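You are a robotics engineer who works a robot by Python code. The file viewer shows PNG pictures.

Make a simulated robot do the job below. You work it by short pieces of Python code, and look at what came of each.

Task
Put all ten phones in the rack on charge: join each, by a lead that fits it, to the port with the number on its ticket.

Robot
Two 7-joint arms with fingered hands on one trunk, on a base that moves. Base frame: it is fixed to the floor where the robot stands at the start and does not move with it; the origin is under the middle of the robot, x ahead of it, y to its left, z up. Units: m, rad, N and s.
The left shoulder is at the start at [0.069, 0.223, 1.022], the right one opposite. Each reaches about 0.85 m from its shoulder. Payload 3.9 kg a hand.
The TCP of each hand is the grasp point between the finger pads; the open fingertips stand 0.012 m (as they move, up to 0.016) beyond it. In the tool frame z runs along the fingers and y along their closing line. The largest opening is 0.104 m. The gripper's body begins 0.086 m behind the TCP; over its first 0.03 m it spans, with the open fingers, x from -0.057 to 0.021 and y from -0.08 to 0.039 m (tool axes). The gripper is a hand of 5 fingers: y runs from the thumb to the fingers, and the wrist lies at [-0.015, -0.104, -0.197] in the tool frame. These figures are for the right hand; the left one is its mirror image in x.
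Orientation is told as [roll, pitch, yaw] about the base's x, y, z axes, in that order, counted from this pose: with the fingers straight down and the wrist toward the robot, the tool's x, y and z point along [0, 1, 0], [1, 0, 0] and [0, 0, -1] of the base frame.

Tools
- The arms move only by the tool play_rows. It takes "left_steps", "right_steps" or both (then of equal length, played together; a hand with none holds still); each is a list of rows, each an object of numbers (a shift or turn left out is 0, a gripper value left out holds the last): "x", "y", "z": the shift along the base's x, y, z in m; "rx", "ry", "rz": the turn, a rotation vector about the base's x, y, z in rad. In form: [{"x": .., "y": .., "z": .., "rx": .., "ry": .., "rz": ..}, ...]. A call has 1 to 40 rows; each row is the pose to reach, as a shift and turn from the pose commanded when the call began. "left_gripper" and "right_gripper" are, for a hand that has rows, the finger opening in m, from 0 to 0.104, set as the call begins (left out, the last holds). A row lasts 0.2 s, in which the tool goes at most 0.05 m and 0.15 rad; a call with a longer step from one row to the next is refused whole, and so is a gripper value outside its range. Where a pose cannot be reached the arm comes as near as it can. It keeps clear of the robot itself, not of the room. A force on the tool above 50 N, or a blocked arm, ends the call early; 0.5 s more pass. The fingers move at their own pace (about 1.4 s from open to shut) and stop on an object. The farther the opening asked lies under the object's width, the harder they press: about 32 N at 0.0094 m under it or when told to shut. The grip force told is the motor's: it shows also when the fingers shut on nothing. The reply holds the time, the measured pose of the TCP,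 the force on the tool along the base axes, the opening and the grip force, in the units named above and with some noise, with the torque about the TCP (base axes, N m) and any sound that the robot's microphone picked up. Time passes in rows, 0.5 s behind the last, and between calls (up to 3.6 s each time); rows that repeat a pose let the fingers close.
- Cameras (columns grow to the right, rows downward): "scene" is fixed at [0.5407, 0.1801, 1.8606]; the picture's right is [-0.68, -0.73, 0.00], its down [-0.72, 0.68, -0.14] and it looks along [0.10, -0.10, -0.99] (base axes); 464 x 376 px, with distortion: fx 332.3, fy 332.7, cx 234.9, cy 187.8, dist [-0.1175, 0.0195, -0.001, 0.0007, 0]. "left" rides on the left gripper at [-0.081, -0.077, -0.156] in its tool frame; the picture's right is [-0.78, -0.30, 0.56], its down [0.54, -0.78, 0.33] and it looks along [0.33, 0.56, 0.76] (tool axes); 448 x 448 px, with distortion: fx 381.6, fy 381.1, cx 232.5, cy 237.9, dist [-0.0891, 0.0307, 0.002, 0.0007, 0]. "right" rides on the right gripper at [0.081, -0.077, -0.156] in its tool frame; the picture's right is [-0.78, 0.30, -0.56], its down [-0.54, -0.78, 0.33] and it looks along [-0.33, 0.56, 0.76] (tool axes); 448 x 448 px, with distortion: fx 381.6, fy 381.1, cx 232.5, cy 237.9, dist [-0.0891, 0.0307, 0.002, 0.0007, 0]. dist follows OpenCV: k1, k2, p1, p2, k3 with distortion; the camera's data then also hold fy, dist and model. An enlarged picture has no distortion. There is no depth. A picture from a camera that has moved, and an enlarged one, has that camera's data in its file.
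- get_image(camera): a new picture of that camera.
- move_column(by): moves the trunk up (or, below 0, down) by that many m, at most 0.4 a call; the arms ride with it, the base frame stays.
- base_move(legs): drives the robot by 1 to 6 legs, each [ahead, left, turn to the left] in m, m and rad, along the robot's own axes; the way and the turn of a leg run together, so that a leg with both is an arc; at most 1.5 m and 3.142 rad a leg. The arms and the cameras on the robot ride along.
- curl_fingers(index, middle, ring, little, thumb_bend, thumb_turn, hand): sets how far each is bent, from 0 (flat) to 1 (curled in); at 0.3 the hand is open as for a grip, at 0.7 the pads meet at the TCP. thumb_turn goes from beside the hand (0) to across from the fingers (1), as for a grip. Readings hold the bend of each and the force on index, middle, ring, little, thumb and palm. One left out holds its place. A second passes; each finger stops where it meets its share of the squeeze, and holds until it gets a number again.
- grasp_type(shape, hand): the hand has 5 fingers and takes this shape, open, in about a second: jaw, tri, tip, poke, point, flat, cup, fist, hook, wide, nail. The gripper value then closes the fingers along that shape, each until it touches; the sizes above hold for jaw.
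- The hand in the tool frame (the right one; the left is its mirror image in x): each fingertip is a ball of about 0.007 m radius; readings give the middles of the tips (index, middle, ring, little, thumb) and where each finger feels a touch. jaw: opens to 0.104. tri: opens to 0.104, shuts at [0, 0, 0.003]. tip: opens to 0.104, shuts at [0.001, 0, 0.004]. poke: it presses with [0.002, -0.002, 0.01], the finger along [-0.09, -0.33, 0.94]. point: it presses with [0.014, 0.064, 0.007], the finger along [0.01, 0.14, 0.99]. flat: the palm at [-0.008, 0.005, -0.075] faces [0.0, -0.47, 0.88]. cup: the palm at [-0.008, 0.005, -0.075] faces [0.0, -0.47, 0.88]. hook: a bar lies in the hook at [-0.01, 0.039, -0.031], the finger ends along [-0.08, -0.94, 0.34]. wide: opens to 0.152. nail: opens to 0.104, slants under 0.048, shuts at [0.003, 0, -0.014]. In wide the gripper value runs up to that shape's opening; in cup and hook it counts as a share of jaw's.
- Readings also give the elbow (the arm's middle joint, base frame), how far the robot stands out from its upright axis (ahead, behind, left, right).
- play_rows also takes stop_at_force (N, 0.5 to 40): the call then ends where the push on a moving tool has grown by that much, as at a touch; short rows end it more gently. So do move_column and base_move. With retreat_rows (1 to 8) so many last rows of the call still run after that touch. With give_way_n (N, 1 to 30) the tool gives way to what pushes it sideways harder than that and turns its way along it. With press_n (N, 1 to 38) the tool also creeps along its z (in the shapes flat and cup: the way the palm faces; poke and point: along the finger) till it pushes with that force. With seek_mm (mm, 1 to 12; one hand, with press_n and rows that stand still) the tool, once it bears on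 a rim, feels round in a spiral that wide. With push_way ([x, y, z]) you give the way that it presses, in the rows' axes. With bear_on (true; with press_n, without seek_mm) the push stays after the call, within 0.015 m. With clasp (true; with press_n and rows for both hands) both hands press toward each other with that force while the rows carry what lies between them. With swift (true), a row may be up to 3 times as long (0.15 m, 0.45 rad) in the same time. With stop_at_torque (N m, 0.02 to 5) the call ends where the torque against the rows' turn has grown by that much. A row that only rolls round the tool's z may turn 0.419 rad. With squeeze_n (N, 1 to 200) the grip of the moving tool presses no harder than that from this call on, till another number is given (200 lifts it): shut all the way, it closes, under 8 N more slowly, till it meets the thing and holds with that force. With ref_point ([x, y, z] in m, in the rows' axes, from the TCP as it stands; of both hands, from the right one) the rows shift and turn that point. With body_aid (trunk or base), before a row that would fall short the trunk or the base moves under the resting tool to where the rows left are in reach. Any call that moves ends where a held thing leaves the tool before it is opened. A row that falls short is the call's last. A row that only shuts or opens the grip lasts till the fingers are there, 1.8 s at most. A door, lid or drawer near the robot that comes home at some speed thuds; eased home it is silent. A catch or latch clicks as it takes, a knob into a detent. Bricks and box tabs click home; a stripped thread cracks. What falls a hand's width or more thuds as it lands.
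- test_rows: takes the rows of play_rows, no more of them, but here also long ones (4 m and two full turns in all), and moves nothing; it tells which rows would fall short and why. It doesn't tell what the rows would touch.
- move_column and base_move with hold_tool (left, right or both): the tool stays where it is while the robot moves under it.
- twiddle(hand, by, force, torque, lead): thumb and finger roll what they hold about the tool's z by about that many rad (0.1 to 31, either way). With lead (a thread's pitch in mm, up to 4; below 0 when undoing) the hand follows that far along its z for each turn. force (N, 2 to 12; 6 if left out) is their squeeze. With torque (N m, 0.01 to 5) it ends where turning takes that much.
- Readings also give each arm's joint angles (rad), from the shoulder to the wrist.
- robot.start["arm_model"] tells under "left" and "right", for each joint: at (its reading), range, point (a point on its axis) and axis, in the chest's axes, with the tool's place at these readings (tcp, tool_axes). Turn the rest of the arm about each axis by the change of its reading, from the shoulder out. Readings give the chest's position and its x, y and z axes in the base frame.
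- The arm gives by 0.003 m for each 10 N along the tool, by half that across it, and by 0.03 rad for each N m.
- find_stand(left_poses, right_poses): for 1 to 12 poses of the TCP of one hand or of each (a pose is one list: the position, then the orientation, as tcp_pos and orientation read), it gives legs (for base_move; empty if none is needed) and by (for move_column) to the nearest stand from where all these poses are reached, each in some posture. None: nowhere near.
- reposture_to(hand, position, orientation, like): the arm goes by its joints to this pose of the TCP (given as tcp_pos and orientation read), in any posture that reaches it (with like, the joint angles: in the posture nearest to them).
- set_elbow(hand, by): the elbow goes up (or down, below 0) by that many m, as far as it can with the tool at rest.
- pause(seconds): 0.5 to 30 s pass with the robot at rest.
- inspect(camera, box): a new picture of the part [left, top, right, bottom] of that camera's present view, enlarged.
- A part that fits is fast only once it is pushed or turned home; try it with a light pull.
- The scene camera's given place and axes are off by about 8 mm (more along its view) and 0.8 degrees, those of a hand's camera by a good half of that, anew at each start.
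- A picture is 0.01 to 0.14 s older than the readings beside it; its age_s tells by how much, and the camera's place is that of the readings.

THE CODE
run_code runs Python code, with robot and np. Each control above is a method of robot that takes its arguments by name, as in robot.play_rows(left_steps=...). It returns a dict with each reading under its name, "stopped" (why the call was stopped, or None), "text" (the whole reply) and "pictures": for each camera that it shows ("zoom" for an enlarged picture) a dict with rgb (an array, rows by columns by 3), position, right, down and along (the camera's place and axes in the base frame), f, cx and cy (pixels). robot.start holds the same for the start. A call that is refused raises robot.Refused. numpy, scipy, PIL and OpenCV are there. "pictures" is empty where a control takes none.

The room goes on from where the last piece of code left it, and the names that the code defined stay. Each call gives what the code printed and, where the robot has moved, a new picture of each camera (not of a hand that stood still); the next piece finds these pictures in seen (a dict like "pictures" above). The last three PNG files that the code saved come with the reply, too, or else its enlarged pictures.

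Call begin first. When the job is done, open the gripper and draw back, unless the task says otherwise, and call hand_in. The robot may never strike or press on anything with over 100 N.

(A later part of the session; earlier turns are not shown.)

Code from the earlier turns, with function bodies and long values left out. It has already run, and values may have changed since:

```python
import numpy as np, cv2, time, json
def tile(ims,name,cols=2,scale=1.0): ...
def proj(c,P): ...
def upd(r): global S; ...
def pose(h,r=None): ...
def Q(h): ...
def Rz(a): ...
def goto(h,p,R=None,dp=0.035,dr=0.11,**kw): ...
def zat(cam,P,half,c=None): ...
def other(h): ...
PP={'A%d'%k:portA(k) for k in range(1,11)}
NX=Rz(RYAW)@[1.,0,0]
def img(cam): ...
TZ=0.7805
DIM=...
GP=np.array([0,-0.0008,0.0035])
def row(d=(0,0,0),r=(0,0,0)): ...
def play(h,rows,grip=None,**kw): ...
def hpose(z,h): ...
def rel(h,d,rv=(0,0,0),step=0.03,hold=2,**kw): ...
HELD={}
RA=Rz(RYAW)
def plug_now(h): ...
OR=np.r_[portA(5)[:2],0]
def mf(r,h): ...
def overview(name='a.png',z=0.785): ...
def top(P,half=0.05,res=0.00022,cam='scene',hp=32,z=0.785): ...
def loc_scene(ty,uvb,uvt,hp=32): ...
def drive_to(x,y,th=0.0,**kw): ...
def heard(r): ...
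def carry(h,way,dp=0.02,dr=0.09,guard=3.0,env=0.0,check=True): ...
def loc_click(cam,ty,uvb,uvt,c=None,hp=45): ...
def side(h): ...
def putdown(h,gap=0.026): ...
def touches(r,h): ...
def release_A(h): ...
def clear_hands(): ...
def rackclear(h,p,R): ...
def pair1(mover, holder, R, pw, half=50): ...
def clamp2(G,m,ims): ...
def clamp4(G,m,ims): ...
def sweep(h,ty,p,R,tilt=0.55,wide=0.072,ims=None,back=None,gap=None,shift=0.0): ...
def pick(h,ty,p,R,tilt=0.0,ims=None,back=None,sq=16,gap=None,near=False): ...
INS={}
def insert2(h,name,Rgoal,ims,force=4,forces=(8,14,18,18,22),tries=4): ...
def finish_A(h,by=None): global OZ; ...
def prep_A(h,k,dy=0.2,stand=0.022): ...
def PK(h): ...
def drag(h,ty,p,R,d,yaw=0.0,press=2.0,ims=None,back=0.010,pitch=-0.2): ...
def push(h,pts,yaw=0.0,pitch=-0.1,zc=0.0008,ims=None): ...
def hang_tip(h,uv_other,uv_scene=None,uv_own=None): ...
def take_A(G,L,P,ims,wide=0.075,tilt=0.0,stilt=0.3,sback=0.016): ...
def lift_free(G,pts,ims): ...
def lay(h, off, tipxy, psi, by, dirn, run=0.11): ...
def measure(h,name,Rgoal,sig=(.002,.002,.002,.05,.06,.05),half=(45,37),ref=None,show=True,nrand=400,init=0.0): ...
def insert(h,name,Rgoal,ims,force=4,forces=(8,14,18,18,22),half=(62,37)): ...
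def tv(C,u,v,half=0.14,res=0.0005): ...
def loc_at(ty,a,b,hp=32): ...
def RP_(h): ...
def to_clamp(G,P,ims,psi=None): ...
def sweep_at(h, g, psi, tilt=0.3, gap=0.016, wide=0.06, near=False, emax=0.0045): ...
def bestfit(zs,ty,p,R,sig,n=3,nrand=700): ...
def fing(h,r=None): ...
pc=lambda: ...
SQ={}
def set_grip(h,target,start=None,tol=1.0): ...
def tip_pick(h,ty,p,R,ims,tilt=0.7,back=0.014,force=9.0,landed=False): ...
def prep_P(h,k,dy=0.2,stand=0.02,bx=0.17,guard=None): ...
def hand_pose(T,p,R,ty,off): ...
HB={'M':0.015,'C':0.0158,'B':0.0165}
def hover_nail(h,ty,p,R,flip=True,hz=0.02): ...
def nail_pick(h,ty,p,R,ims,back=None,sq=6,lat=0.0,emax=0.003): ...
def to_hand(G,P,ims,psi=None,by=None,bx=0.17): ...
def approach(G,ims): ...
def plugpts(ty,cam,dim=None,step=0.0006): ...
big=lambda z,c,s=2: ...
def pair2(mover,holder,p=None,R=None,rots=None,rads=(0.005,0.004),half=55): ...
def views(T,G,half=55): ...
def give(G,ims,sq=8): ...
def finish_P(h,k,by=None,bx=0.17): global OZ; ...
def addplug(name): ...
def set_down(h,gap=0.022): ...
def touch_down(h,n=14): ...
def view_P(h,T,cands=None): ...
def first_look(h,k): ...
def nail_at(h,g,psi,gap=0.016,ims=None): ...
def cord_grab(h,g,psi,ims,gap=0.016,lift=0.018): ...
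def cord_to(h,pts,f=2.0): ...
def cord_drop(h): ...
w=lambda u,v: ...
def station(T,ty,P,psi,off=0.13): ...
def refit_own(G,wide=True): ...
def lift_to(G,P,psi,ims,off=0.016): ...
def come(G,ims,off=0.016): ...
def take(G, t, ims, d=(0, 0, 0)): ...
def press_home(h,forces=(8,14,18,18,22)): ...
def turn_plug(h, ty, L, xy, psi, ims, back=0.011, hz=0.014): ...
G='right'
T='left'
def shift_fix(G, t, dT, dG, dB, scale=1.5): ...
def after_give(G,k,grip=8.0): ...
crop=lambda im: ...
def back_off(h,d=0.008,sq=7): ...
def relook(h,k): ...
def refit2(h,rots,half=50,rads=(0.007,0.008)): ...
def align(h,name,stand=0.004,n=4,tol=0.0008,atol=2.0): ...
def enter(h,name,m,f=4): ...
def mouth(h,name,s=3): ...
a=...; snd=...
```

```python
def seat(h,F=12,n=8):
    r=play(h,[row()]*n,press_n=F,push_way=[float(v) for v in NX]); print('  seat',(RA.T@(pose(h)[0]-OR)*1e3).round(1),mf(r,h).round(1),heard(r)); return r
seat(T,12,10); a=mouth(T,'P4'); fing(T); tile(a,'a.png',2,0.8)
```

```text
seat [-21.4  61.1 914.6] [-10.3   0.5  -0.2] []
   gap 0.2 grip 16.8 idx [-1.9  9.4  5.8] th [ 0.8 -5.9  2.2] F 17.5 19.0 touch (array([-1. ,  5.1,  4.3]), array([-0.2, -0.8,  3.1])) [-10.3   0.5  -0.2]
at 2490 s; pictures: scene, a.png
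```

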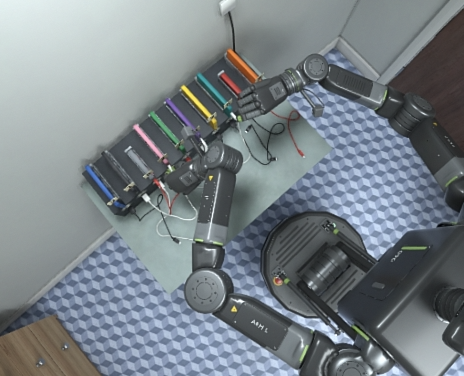

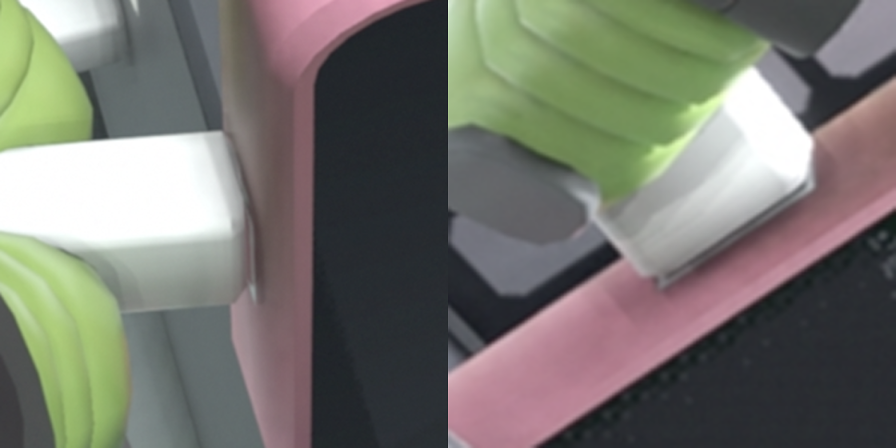

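```python
seat(T,13,6); release_A(T); rel(T,[-0.04,0,0.04]); addplug('P4')
a=[zat(G,PP['P4']-0.012*NX,37),zat(G,PP['P5']-0.012*NX,37),zat(G,PP['P6']-0.012*NX,45),zat(G,PP['A5']-0.012*NX,37),zat(G,PP['P3']-0.012*NX,37),zat(G,PP['A4']-0.012*NX,37)]; tile(a,'b.png',3,1)
clear_hands(); im,OZ=overview()
```

```text
seat [-21.3  61.1 914.6] [-12.6   0.3  -0. ] []
  released at [-0.3 -1.4 -0.4] []
parked True [ 1.54  1.77 -1.44  2.08  1.65 -0.97 -0.05] [ 1.29  1.81 -1.21  2.13  1.66 -0.92 -0.01]
at 2508 s; pictures: scene, right, left, b.png, a.png
```

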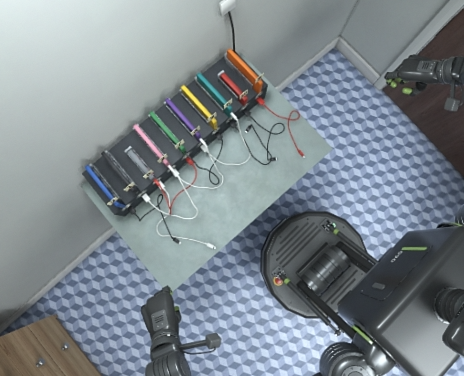

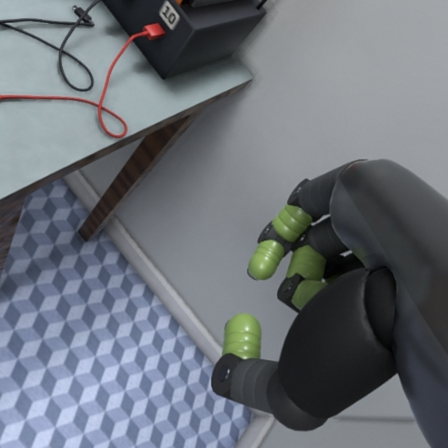

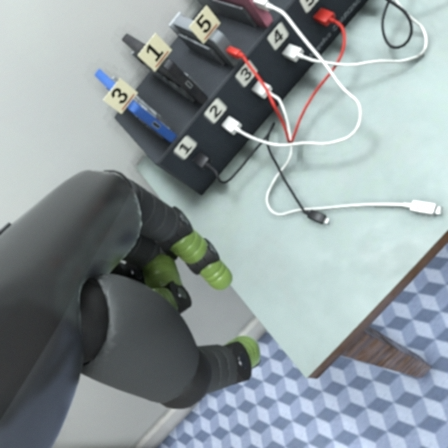

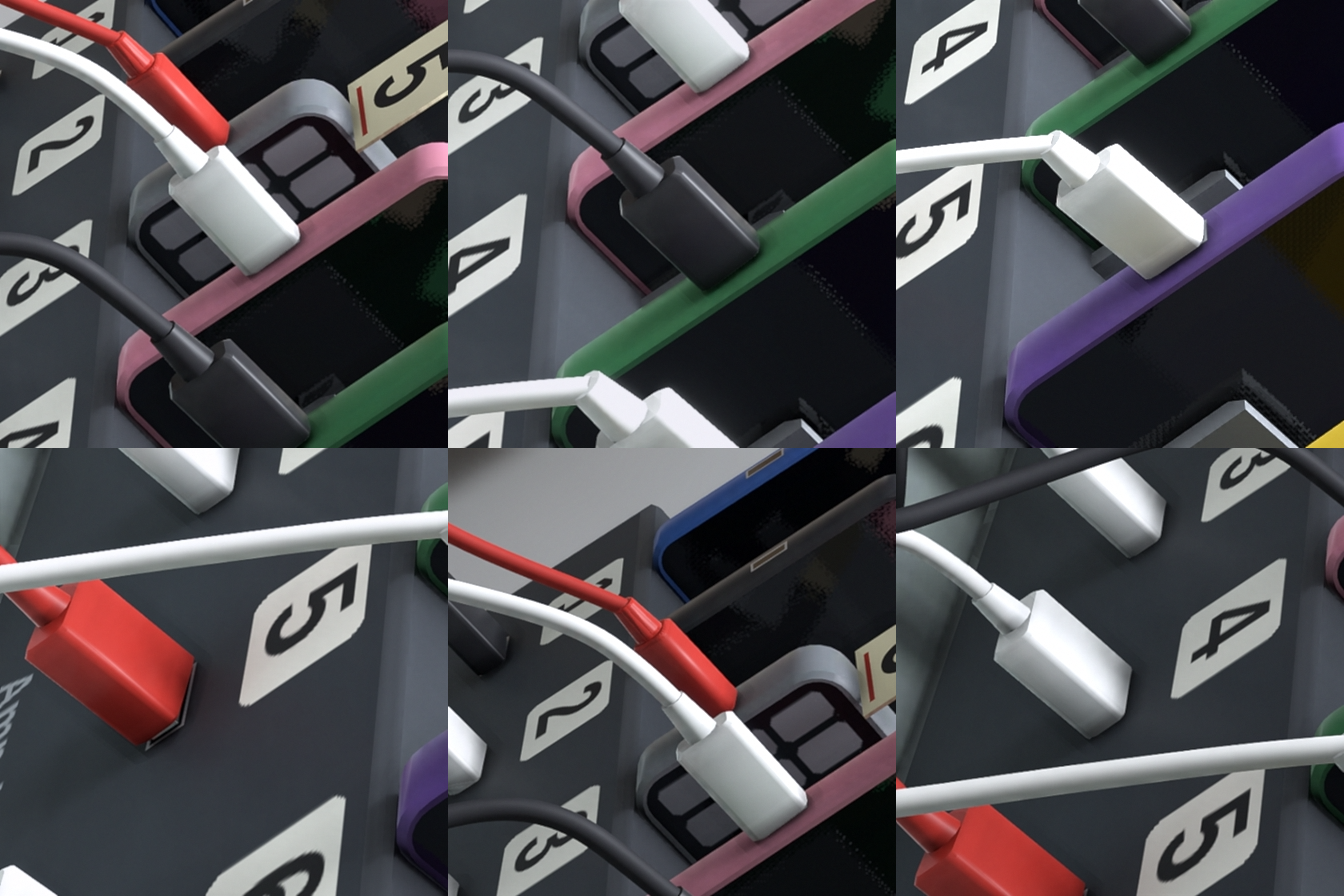

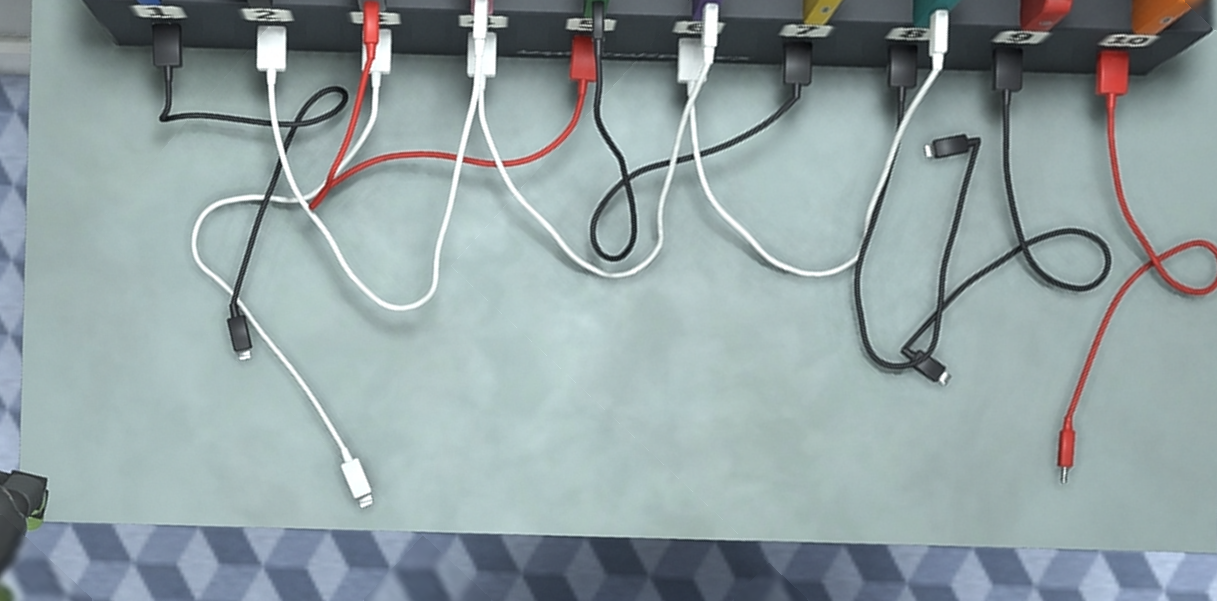

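```python
def turn_plug(h,ty,L,xy,psi,ims,back=0.011,hz=0.014,via=None,**kw):
    if not pick(h,ty,L[0],L[1],ims=ims,sq=6,back=back,**kw): return None
    p0,Rp=plug_now(h); s=side(h); a0=np.arctan2(Rp[1,0],Rp[0,0]); cd=lambda a:(a*-s+0.9)%(2*np.pi)-0.9; da=(cd(psi)-cd(a0))*-s
    z=TZ+DIM[ty][2]/2+hz; piv=lambda c,R: np.r_[c[:2],z]+back*R[:,0]
    c0=p0-back*Rp[:,0]; c1=np.r_[xy,0]-back*Rz(psi)[:,0]; way=[(piv(c0,Rp),Rp)]
    for v in (via or []): c0=np.r_[v,0]; way.append((piv(c0,Rp),Rp))
    way+=[(piv(c0+(c1-c0)*t,Rz(a0+da*t)),Rz(da*t)@Rp) for t in (0.25,0.5,0.75,1)]
    if carry(h,way,guard=2.0 if via else None,dp=0.01,dr=0.1) is None: return None
    fing(h); p,R=putdown(h,gap=DIM[ty][1]+0.008); rel(h,[0,0,0.02],hold=2); return p,R
L=loc_scene('C',(356,478),(367,504)); drive_to(0.14,0.17)
ims=[]; L2=turn_plug('left','C',L,[0.61,0.20],np.radians(-95),ims); rel('left',[-0.04,0.15,0.08])
tile(ims+[top([0.66,0.3,0.785],0.14,0.0005,hp=50)],'a.png',3,1)
```

```text
C [0.5629 0.2523 0.7838] psi -157 fit 0.82
base [0.1414, 0.1682, 0.0]
  land: fit 0.54 corr [ 1.5 -0.2] dyaw -1.4 height 13.2
  touch at -1.7 mm True
  gap 0.0071 -> 0.0065 grip 5.7 [5.0, 0.1, 0.1, 0.0, 4.8, 0.0]
  in hand [ 1.4  0.6 -0.7] [-4.5  4.8  2.9] fit 0.44
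carry err 0.0000 m 0.67 env 0.014 arm 0.159 body 0.170 oth 0.350 n 13 q [ 0.92  0.48 -1.33  1.8   0.37 -1.32  1.17]
  F [-0.   0.3  0.1] gap 0.006 grip 6.2 [ 1.005  0.492 -1.424  1.812  0.412 -1.297  1.241] []
   gap 6.0 grip 6.2 idx [ -3.3   9.8 -12.7] th [ -3.  -12.9 -14.5] F 5.8 5.6 touch (array([ -0.4,   3.9, -10.2]), array([ -2.2,  -8.1, -11.9])) [-0.   0.3  0.1]
stopped: stopped in row 10 (left hand): the force on the tool changed by as much as was asked; the commanded pose now lies on the row's line, as far along as the tool got
at 2536 s; pictures: scene, right, left, a.png
```

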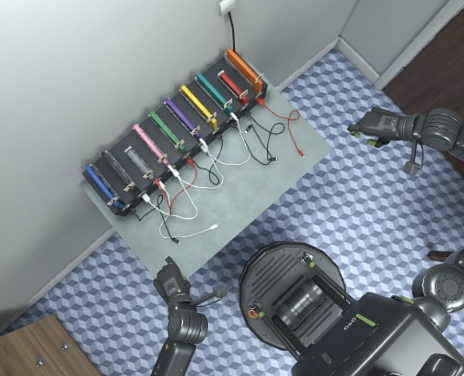

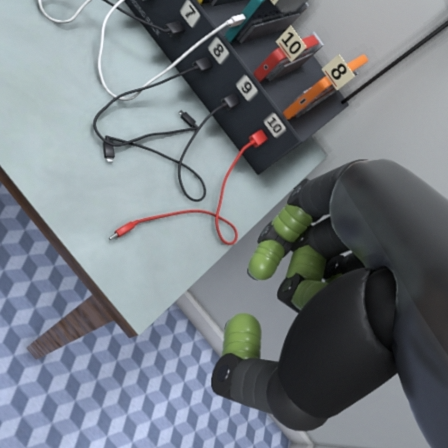

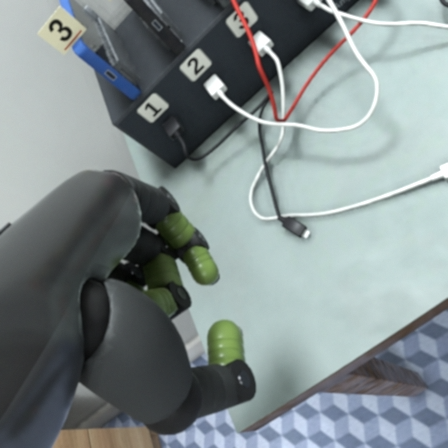

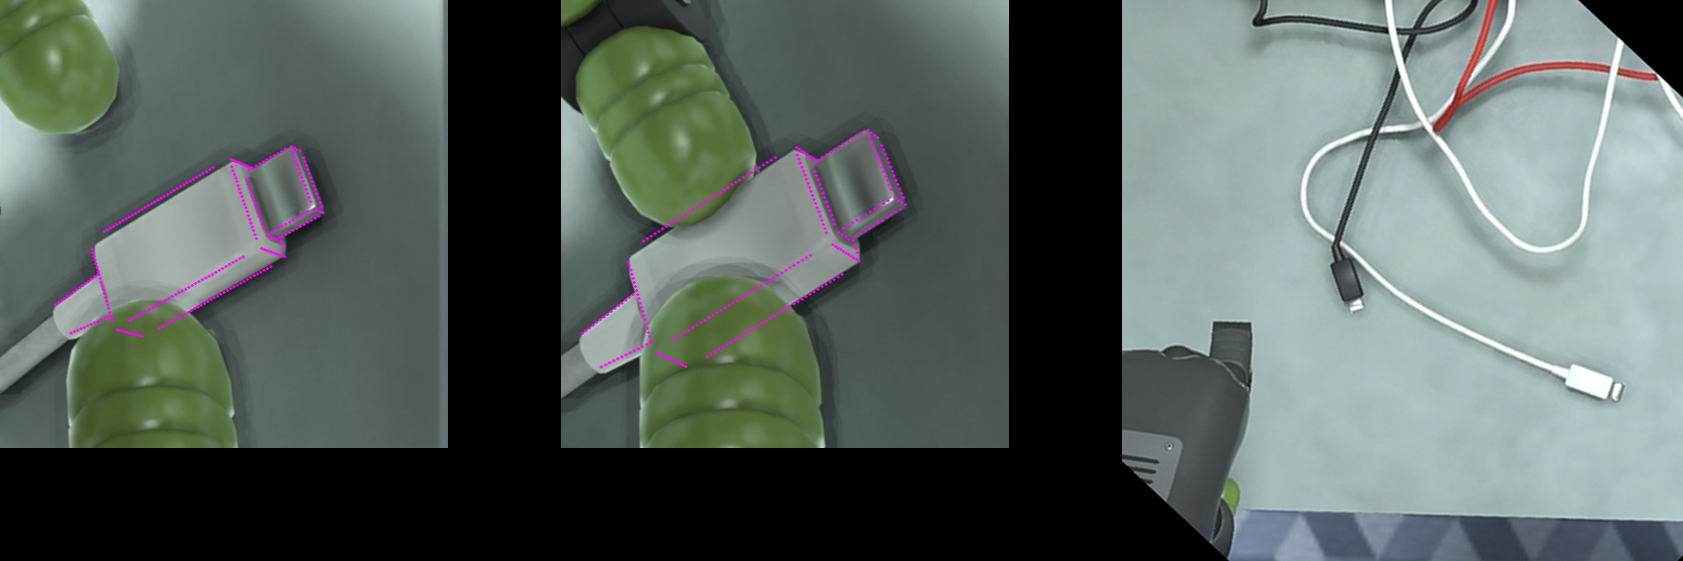

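```python
C=[0.66,0.3]; p,R=loc_at('M',tv(C,225,280),tv(C,237,311)); h='left'
psi=np.arctan2(R[1,0],R[0,0])
print(sweep_at(h,p+0.006*R[:,0],psi,tilt=0.15,gap=0.012,wide=0.056))
rel(h,[0,0,0.01],hold=2); tile([zat(h,p,90)],'a.png',1,1.2)
```

```text
M [0.6502 0.3242 0.7838] psi -161 fit 0.79
  touch at -1.7 mm True
True
at 2549 s; pictures: scene, left, a.png
```

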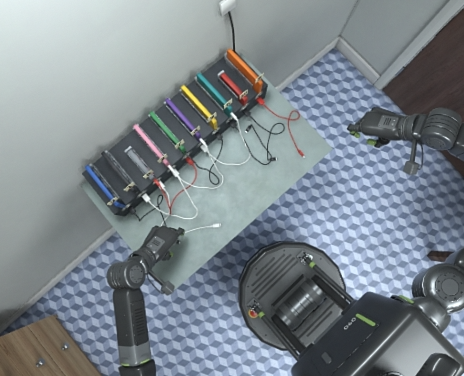

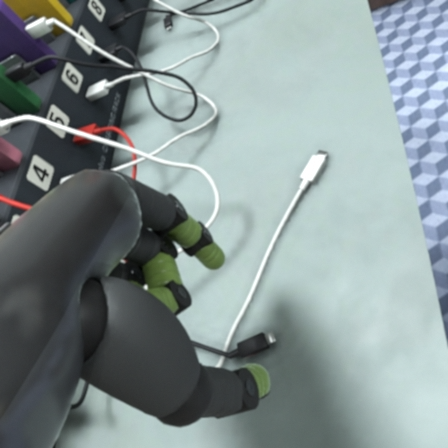

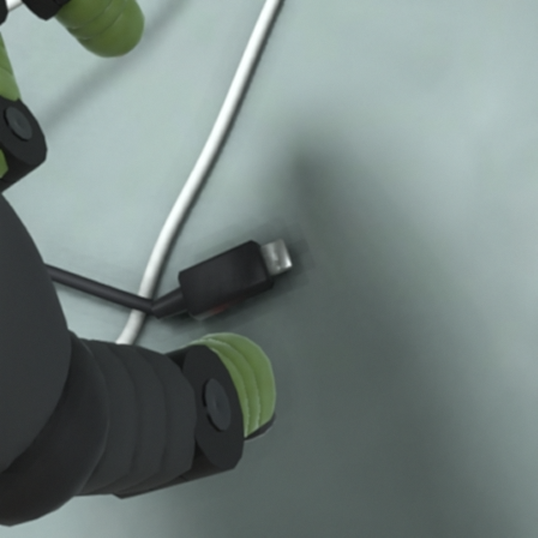

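```python
L=loc_click(h,'M',(253,346),(275,339),hp=37); ims=[L[2]]
L2=turn_plug(h,'M',L,[0.585,0.325],np.radians(-80),ims,back=0.006,via=[[0.625,0.37],[0.595,0.40]],gap=0.018,near=True)
if L2 is not None: rel(h,[-0.04,0.15,0.08]); ims.append(top([0.66,0.3,0.785],0.14,0.0005,hp=50))
tile(ims,'a.png',2,1)
```

```text
M [0.6498 0.3238 0.7838] psi -158 fit 0.43
  land: fit 0.39 corr [-0.4 -0.7] dyaw -4.3 height 13.6
  touch at -1.6 mm True
  gap 0.0076 -> 0.0062 grip 6.2 [4.4, 0.1, 0.1, 0.1, 4.6, 0.1]
  in hand [-4.7 -0.4 -0.4] [ 3.3 -0.2 -1.5] fit 0.31
carry err 0.0000 m 0.51 env 0.015 arm 0.162 body 0.160 oth 0.435 n 28 q [ 0.66  0.67 -1.04  1.99  0.26 -1.5   1.26]
  F [0.2 0.2 0.8] gap 0.0061 grip 5.8 [ 0.726  0.705 -1.126  2.004  0.29  -1.484  1.318] []
   gap 6.1 grip 5.8 idx [ -4.3   9.4 -13.9] th [ -3.1 -13.4 -15.1] F 4.6 4.7 touch (array([-0.5,  4.1, -9.1]), array([ -2. ,  -7.5, -11.4])) [0.2 0.2 0.8]
stopped: stopped in row 10 (left hand): the force on the tool changed by as much as was asked; the commanded pose now lies on the row's line, as far along as the tool got
at 2578 s; pictures: scene, left, a.png
```

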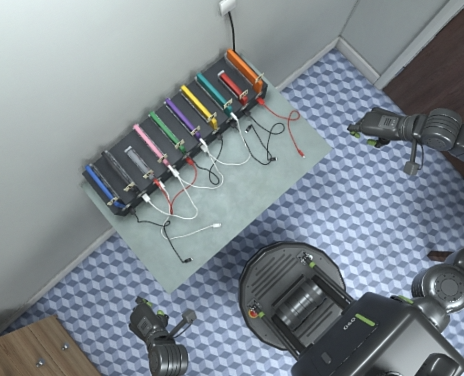

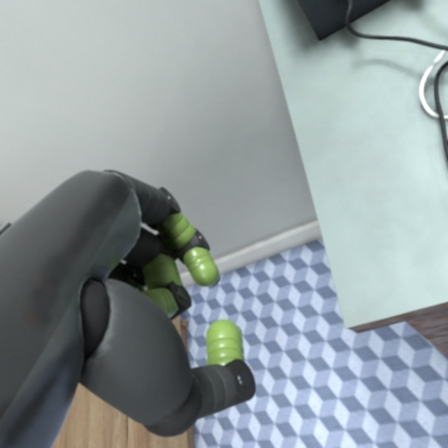

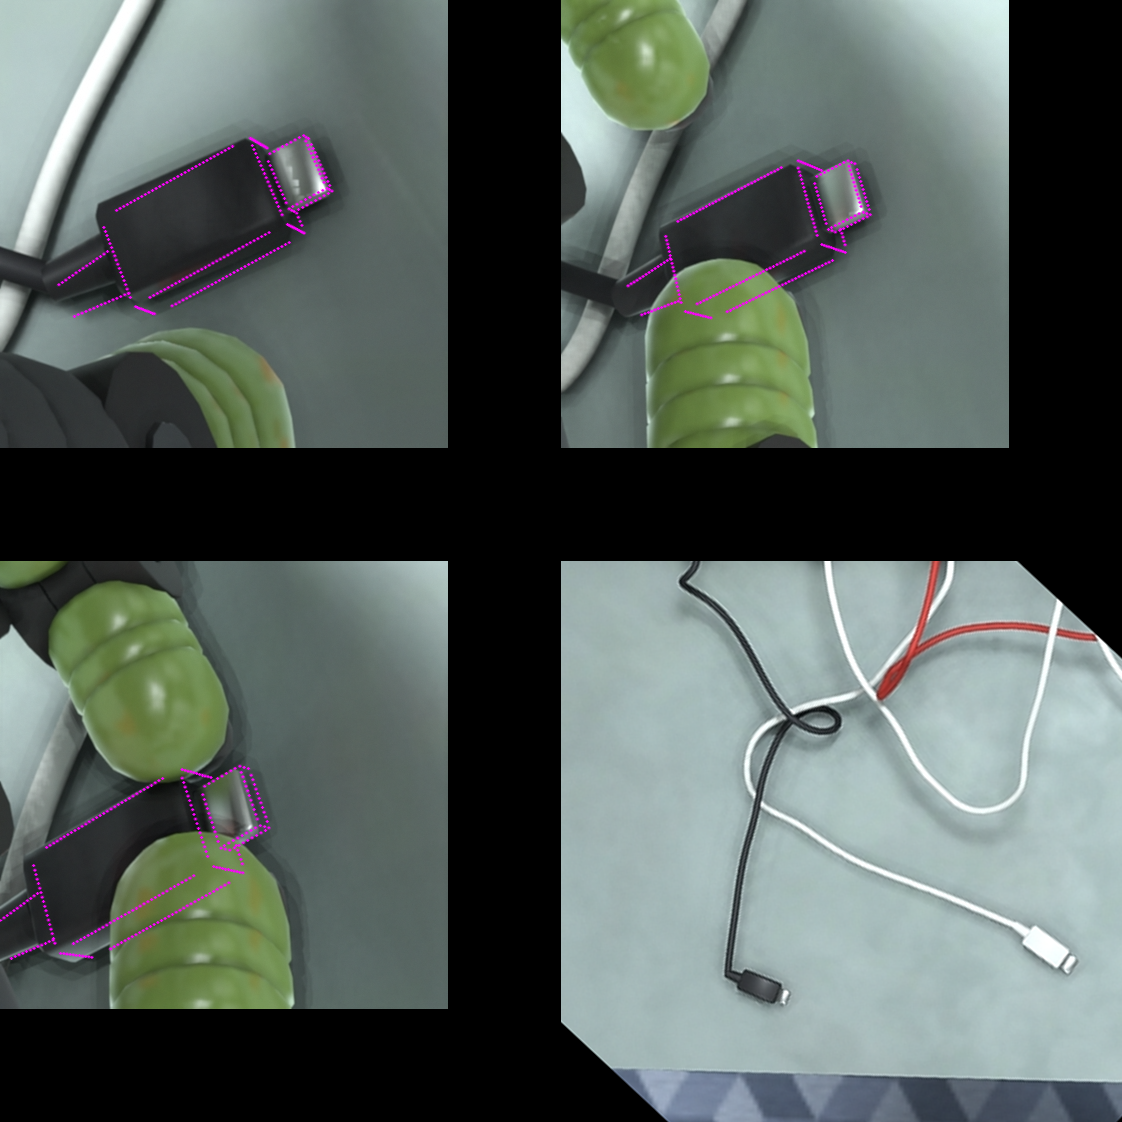

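```python
C=[0.66,0.3]; L=loc_at('M',tv(C,198,426),tv(C,229,437)); G='right'; T='left'
drive_to(0.15,0.26)
def pick_for_handover(G,ty,L,P,psi,ims):
    T=other(G)
    if not station(T,ty,P,psi,off=0.15): return False
    H_=hover_nail(G,ty,L[0],L[1])
    if H_ is None: return False
    INS['H']=H_
    if H_[4]<0.3: ims.append(H_[2]); return False
    return nail_pick(G,ty,H_[0],H_[1],ims) and lift_to(G,P,psi,ims)
def showh(ok,ims):
    if ok: tile(ims[:-2],'b.png',3,0.8); tile(ims[-2:],'a.png',2,1.5)
    elif ims: tile(ims,'a.png',3,1)
ims=[]; ok=pick_for_handover(G,'M',L,[0.675,0.36,0.885],-0.6,ims); print(ok); showh(ok,ims)
```

```text
M [0.5835 0.3318 0.7838] psi -112 fit 0.66
base [0.1453, 0.2579, 0.0]
  T [ 0.66  0.88 -0.57  1.26  1.92 -1.4   1.68]
  fit 0.31 [0.5844 0.3309 0.7838] psi -109 tips [-6.2 -2.3 26. ] [ 1.05 -0.   -1.52  1.54  0.38 -1.79  1.83]
  fit 0.30 tips in plug frame [-6.3 -2.3 26. ] dyaw 3.8
  touch -1.0 True
  fit 0.44 tips in plug frame [-6.9 -0.2  4.1] dyaw -1.2
  touch -2.0 True
  fit 0.46 tips in plug frame [-4.1 -1.7  3.8] dyaw -0.1
   gap 7.8 grip 5.7 idx [  3.9   8.6 -14.2] th [  2.4 -12.9 -16.7] F 8.0 4.7 touch (array([  4.5,   8.2, -10.2]), array([  2.3,  -6.9, -13.2])) [ 0.7 -0.2  3.3]
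   gap 7.1 grip 6.6 idx [  3.9   8.6 -14.2] th [  2.4 -12.9 -16.7] F 4.2 4.0 touch (array([  3. ,   4.2, -13.3]), array([  1.8,  -7. , -12.7])) [ 0.3 -0.1  0.3]
  in hand [-1.1  0.4  1.7] [-1.4  1.1  1.2] fit 0.24
carry err 0.0001 m 0.30 env 0.015 arm 0.165 body 0.154 oth 0.127 n 17 q [ 1.38  0.18 -1.55  1.33  1.19 -0.87  0.27]
  F [ 0.2  0.3 -0.2] gap 0.0063 grip 5.9 [ 1.328  0.187 -1.466  1.349  1.136 -0.92   0.257] []
   gap 6.3 grip 5.9 idx [  3.9   8.6 -14.2] th [  2.8 -13.3 -16. ] F 4.5 4.5 touch (array([  3.2,   4.1, -10.9]), array([  2.1,  -6.4, -12.4])) [ 0.2  0.3 -0.2]
  own fit 0.42 [ -6.1   1.9 -39.4] [np.float64(0.41), np.float64(0.42), np.float64(0.39), np.float64(0.16), np.float64(0.18)]
  come err 0.0000 m 0.62 env 0.047 arm 0.205 body 0.236 oth 0.016 n 7 q [ 0.79  0.68 -0.73  1.34  1.78 -1.32  1.88]
   gap 6.3 grip 6.0 idx [  3.9   8.6 -14.2] th [  2.8 -13.3 -16. ] F 4.5 4.4 touch (array([  3.7,   4.9, -11. ]), array([  1.9,  -7.1, -11.6])) [0.1 0.2 0. ]
  tips in plug frame [-24.9  10.1   1.6]
True
at 2611 s; pictures: scene, right, left, b.png, a.png
```

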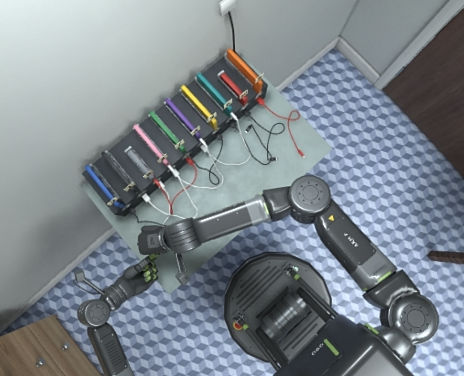

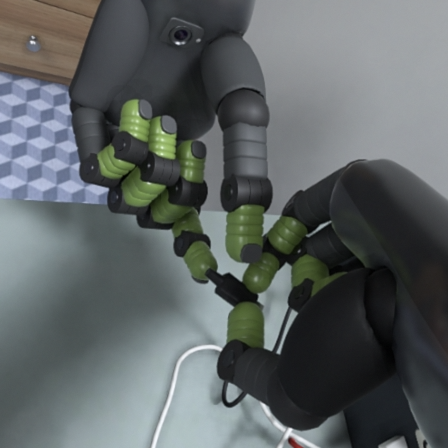

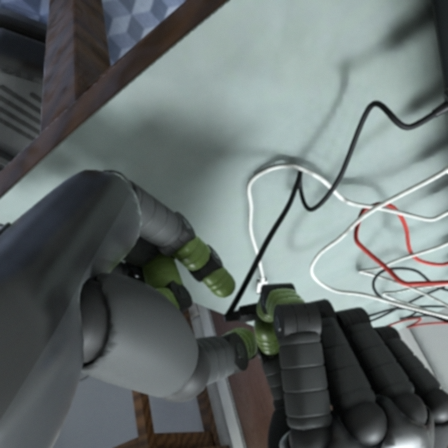

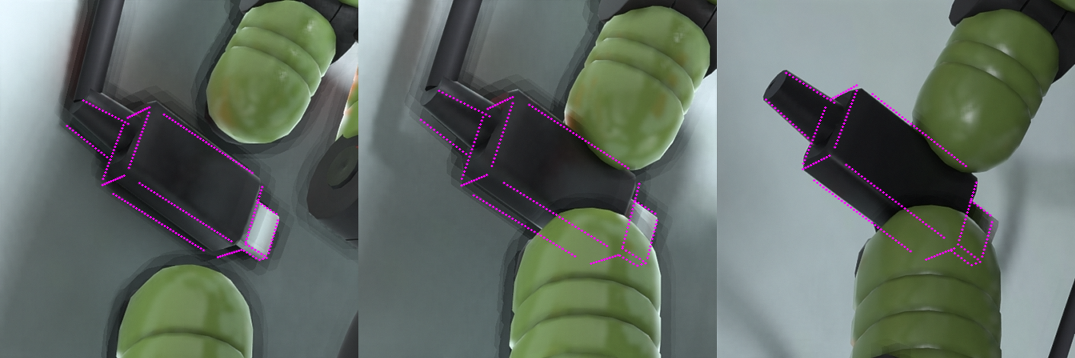

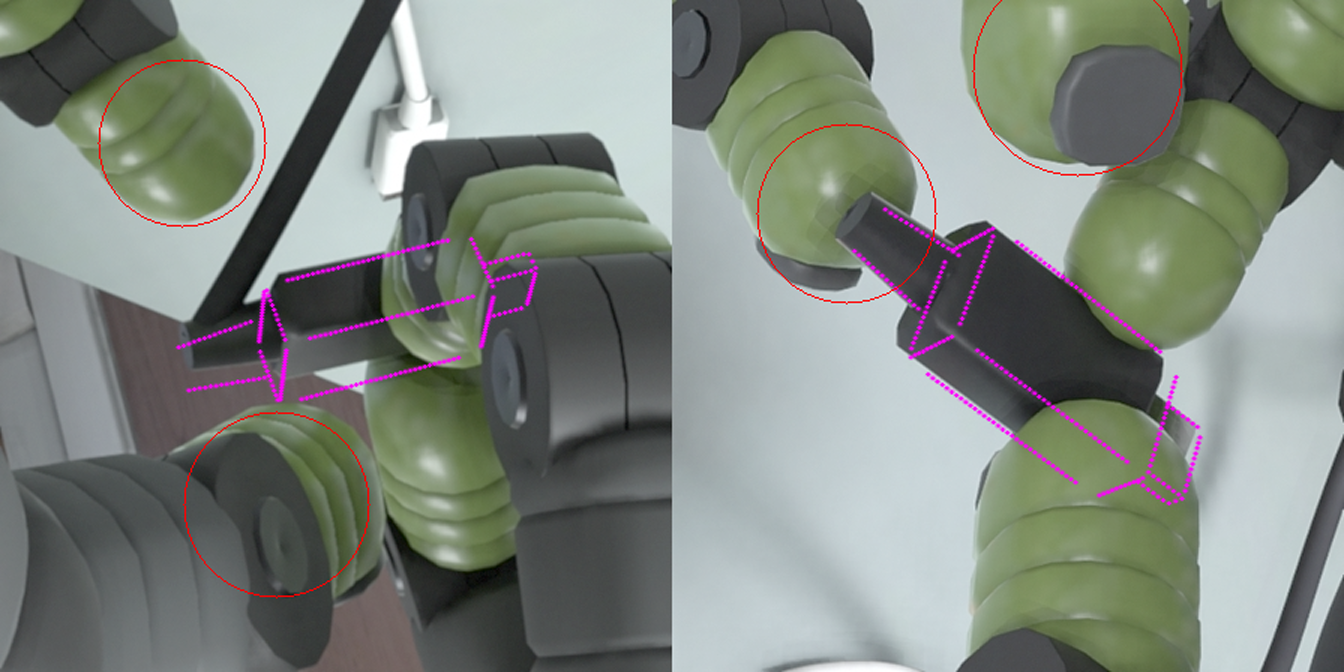

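```python
def reposition(G,P,psi,ims):
    T=other(G); ty=HELD[G]['ty']; P=np.array(P,float)
    rel(T,-0.04*pose(T)[1][:,2],step=0.02,hold=0); goto(T,*hand_pose(T,P,Rz(psi),ty,0.085),hold=0)
    p0,Rp=plug_now(G); a0=np.arctan2(Rp[1,0],Rp[0,0])
    if carry(G,[(P,Rz(psi-a0)@Rp)],guard=None,dp=0.014,dr=0.1) is None: return False
    fing(G)
    if touches(S,G) is None: return False
    sc,im=refit_own(G); ims.append(im)
    return sc>0.22 and come(G,ims)
ims=[]; ok=reposition(G,[0.73,0.405,0.885],-0.35,ims); print(ok); showh(ok,ims)
```

```text
carry err 0.0001 m 0.24 env 0.056 arm 0.147 body 0.163 oth 0.064 n 6 q [ 1.35 -0.16 -1.31  0.63  1.55 -0.98 -0.65]
  F [-0.2  0.1 -0.3] gap 0.0063 grip 6.5 [ 1.375 -0.145 -1.384  0.639  1.634 -0.965 -0.644] []
   gap 6.3 grip 6.5 idx [  3.9   8.6 -14.2] th [  2.8 -13.3 -16. ] F 4.5 4.5 touch (array([ 2.7,  2.9, -9.8]), array([  2.3,  -8.2, -11.8])) [-0.2  0.1 -0.3]
  own fit 0.44 [ -6.8  -3.4 -23. ] [np.float64(0.4), np.float64(0.44), np.float64(0.43), np.float64(0.32), np.float64(0.16)]
  come err 0.0000 m 0.87 env 0.046 arm 0.213 body 0.238 oth 0.014 n 5 q [ 0.69  0.71 -0.62  1.35  1.73 -1.11  1.94]
   gap 6.3 grip 5.9 idx [  3.9   8.6 -14.2] th [  2.8 -13.3 -16. ] F 4.5 4.5 touch (array([ 2. ,  3.6, -9.6]), array([  2. ,  -8.6, -11.9])) [-0.1  0.1  0.1]
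  tips in plug frame [-25.2  13.3   0.2]
True
at 2617 s; pictures: scene, right, left, b.png, a.png
```

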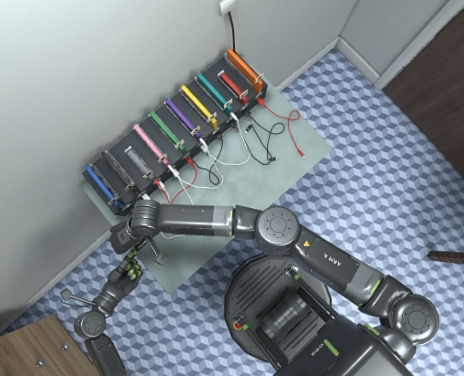

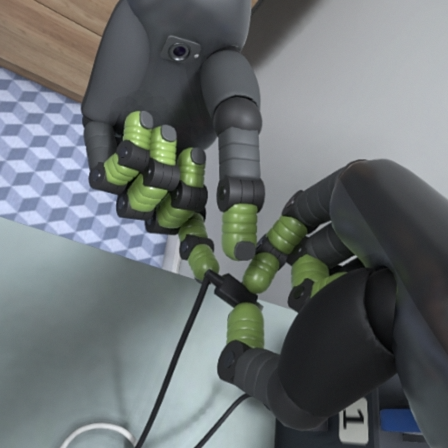

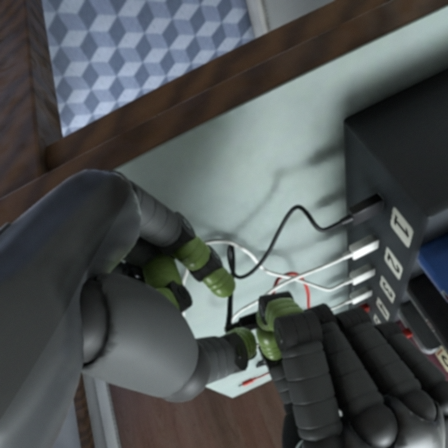

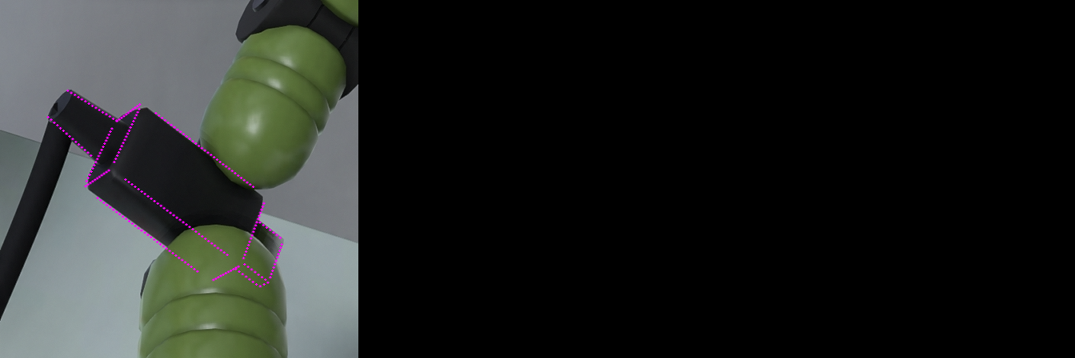

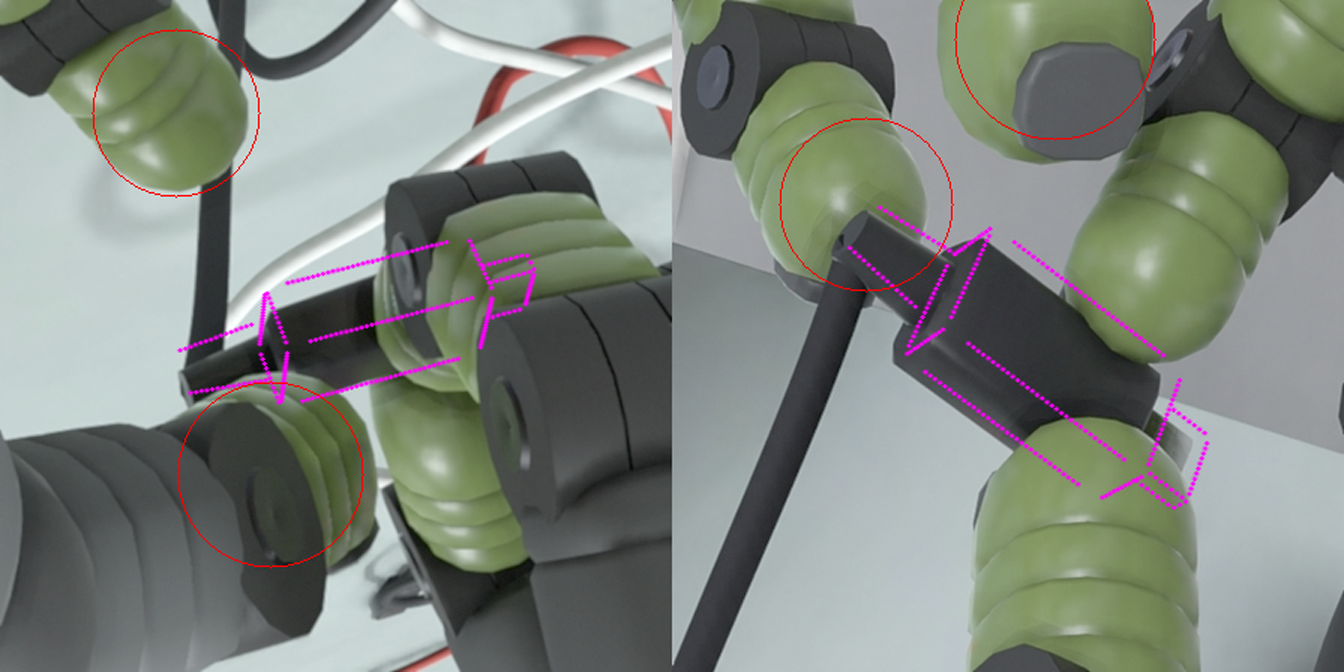

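```python
def take(G,t,t_model,ims):
    # t: true place of the taker's tips in the plug frame (mm); t_model: the same by the readings
    T=other(G); ty=HELD[G]['ty']; p,R=plug_now(G); goal=np.array([-HB[ty]*1e3,0,0]); bias=np.array(t)-t_model
    r=rel(T,R@(goal-np.array(t))*1e-3,step=0.006,hold=2); print('  F',mf(r,T).round(1))
    est=[]
    for k in range(4):
        zs=[img(T),img(G)]; pM,RM=hpose(zs[0],T); pH,RH=hpose(zs[1],G); H=HELD[G]; est.append((RH@H['Rt']).T@(pM+RM@GP-pH-RH@H['pt'])*1e3+bias)
    e=goal-np.mean(est,0); print('  off',e.round(1))
    if np.linalg.norm(e)>1.6: r=rel(T,R@e*0.7e-3,hold=2); print('  F',mf(r,T).round(1))
    zs,im=views(T,G); ims+=im
    r=play(T,[row()]*6,grip=0.0,squeeze_n=6); fing(T); fing(G); tc=touches(r,T); ft=np.array(r[T+'_fingertips'])
    if tc is None or tc[0].ndim==0 or tc[1].ndim==0 or not DIM[ty][2]+0.0075<ft[0,1]-ft[4,1]<DIM[ty][2]+0.0145 or abs(ft[0,0]-ft[4,0])>0.004:
        zs,im=views(T,G); ims+=im; print('doubtful pinch'); return False
    return give(G,ims,sq=7)
HB['M']=0.0145; HB['C']=0.015
tm=np.array([-25.2,13.3,0.2]); t=shift_fix(G,tm,(3,18),(-12,10),(-18,4)); print(t)
ims=[]; ok=take(G,t,tm,ims); print(ok); tile(ims,'a.png',2,1.1)
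```

```text
plug shift [ 0.1 -1.1  1.2] resid [ 1.  0. -1. -0.]
[-25.2894  14.4184  -1.0467]
  F [-0.1  0.1  0.1]
  off [-1.6 -2.4  1.8]
  F [ 0.2 -0.2 -0.7]
  tips in plug frame [-15.2  -2.1   2.1]
   gap 2.5 grip 5.9 idx [-0.8  8.9  3.9] th [-0.2 -8.4  3.4] F 6.4 5.5 touch (array([-0.8,  5.1,  4.5]), array([-0.1, -2.4,  1.7])) [-0.1 -0.4  0.1]
   gap 6.3 grip 6.0 idx [  3.9   8.6 -14.2] th [  2.8 -13.3 -16. ] F 5.2 5.0 touch (array([ 3.1,  3.5, -9.9]), array([  2.3,  -7.1, -10.5])) [0.2 0.2 0.5]
   gap 0.8 grip 5.7 idx [-0.8  8.9  3.9] th [-0.2 -8.4  3.4] F 5.7 5.7 touch (array([-1.5,  4.5,  4. ]), array([ 0. , -1.9,  2.7])) [-0.3 -0.1  0.1]
   gap 0.6 grip 6.9 idx [-1.5  8.1  3.8] th [-0.2 -8.4  3.4] F 7.0 6.9 touch (array([-1.4,  3.8,  3.3]), array([ 0. , -3.6,  2.4])) [ 0.2 -0.3 -0. ]
  in hand [1.4 1.7 0.7] [ 3.9 -3.4  0.2] fit 0.41 differ [ 1.8 -2.4 -0.5]
True
at 2626 s; pictures: scene, right, left, a.png
```

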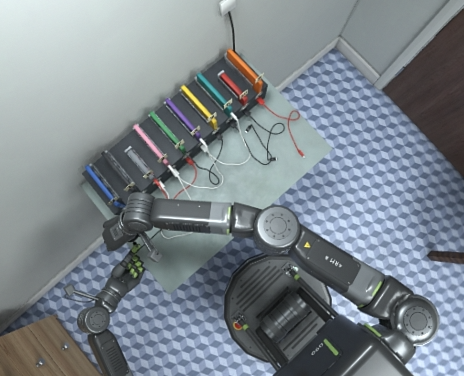

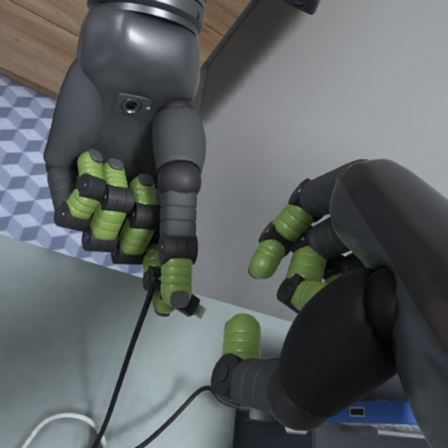

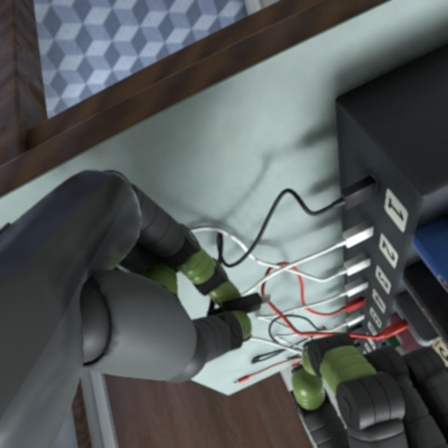

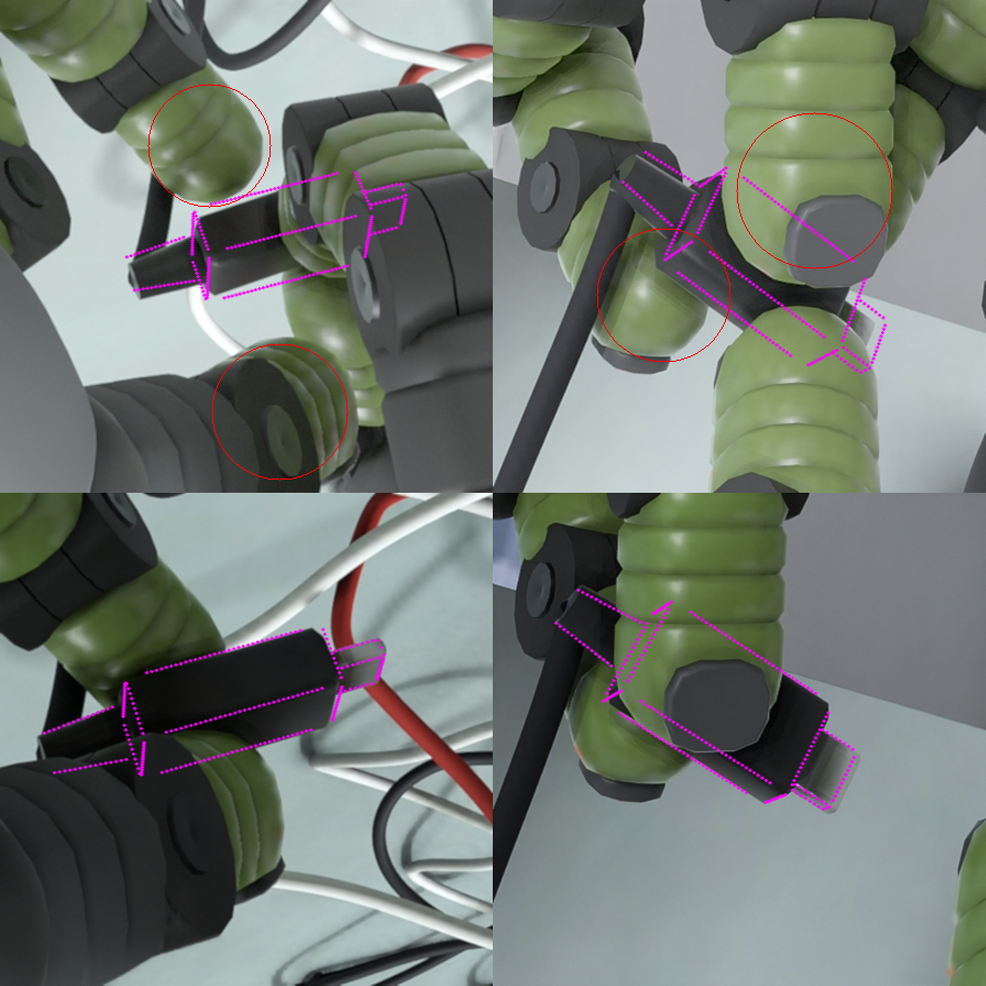

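```python
ok=after_give(G,2); print(ok); fing(T)
if ok: m=first_look(T,2); tile(m['ims'],'a.png',2,1.3); print(Q(T))
```

```text
carry err 0.0001 m 0.28 env 0.056 arm 0.211 body 0.190 oth 0.259 n 17 q [ 1.06  0.53 -1.24  1.9   0.3  -1.72  2.42]
  F [ 0.2 -0.1 -0.1] gap 0.0027 grip 7.2 [ 1.112  0.539 -1.283  1.92   0.342 -1.728  2.457] []
   gap 2.7 grip 7.2 idx [-1.5  8.1  3.8] th [-0.2 -8.4  3.4] F 6.9 7.0 touch (array([-1. ,  3.1,  4.5]), array([-0.5, -2.6,  2.4])) [ 0.2 -0.1 -0.1]
base [0.176, 0.0964, 0.004]
carry err 0.0002 m 0.15 env 0.033 arm 0.190 body 0.208 oth 0.272 n 11 q [ 1.16  0.47 -1.23  1.55  0.34 -1.82  2.61]
  F [ 0.6  0.1 -0.2] gap 0.0024 grip 7.2 [ 1.147  0.463 -1.211  1.56   0.326 -1.84   2.602] []
view right [ 0.645 -0.064  1.031] -1.0 (90, 300) err 0.0000 m 0.70 env 0.069 arm 0.128 body 0.209 oth 0.089 n 10 q [ 0.98  0.43 -0.7   1.27  2.16 -0.93 -1.59]
True
   gap 2.4 grip 7.1 idx [-1.5  8.1  3.8] th [ 0.2 -9.5  2.7] F 6.6 6.6 touch (array([-1.1,  3.5,  4. ]), array([-0.2, -3.1,  2.7])) [ 0.3 -0.1 -0.1]
lock 0.86 0.73 fit 0.40 tip-port [-20.  -2.   0.] ang [-1.3  0.1 -2.7]
[ 1.145  0.464 -1.211  1.564  0.326 -1.84   2.604]
at 2645 s; pictures: scene, right, left, a.png
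```

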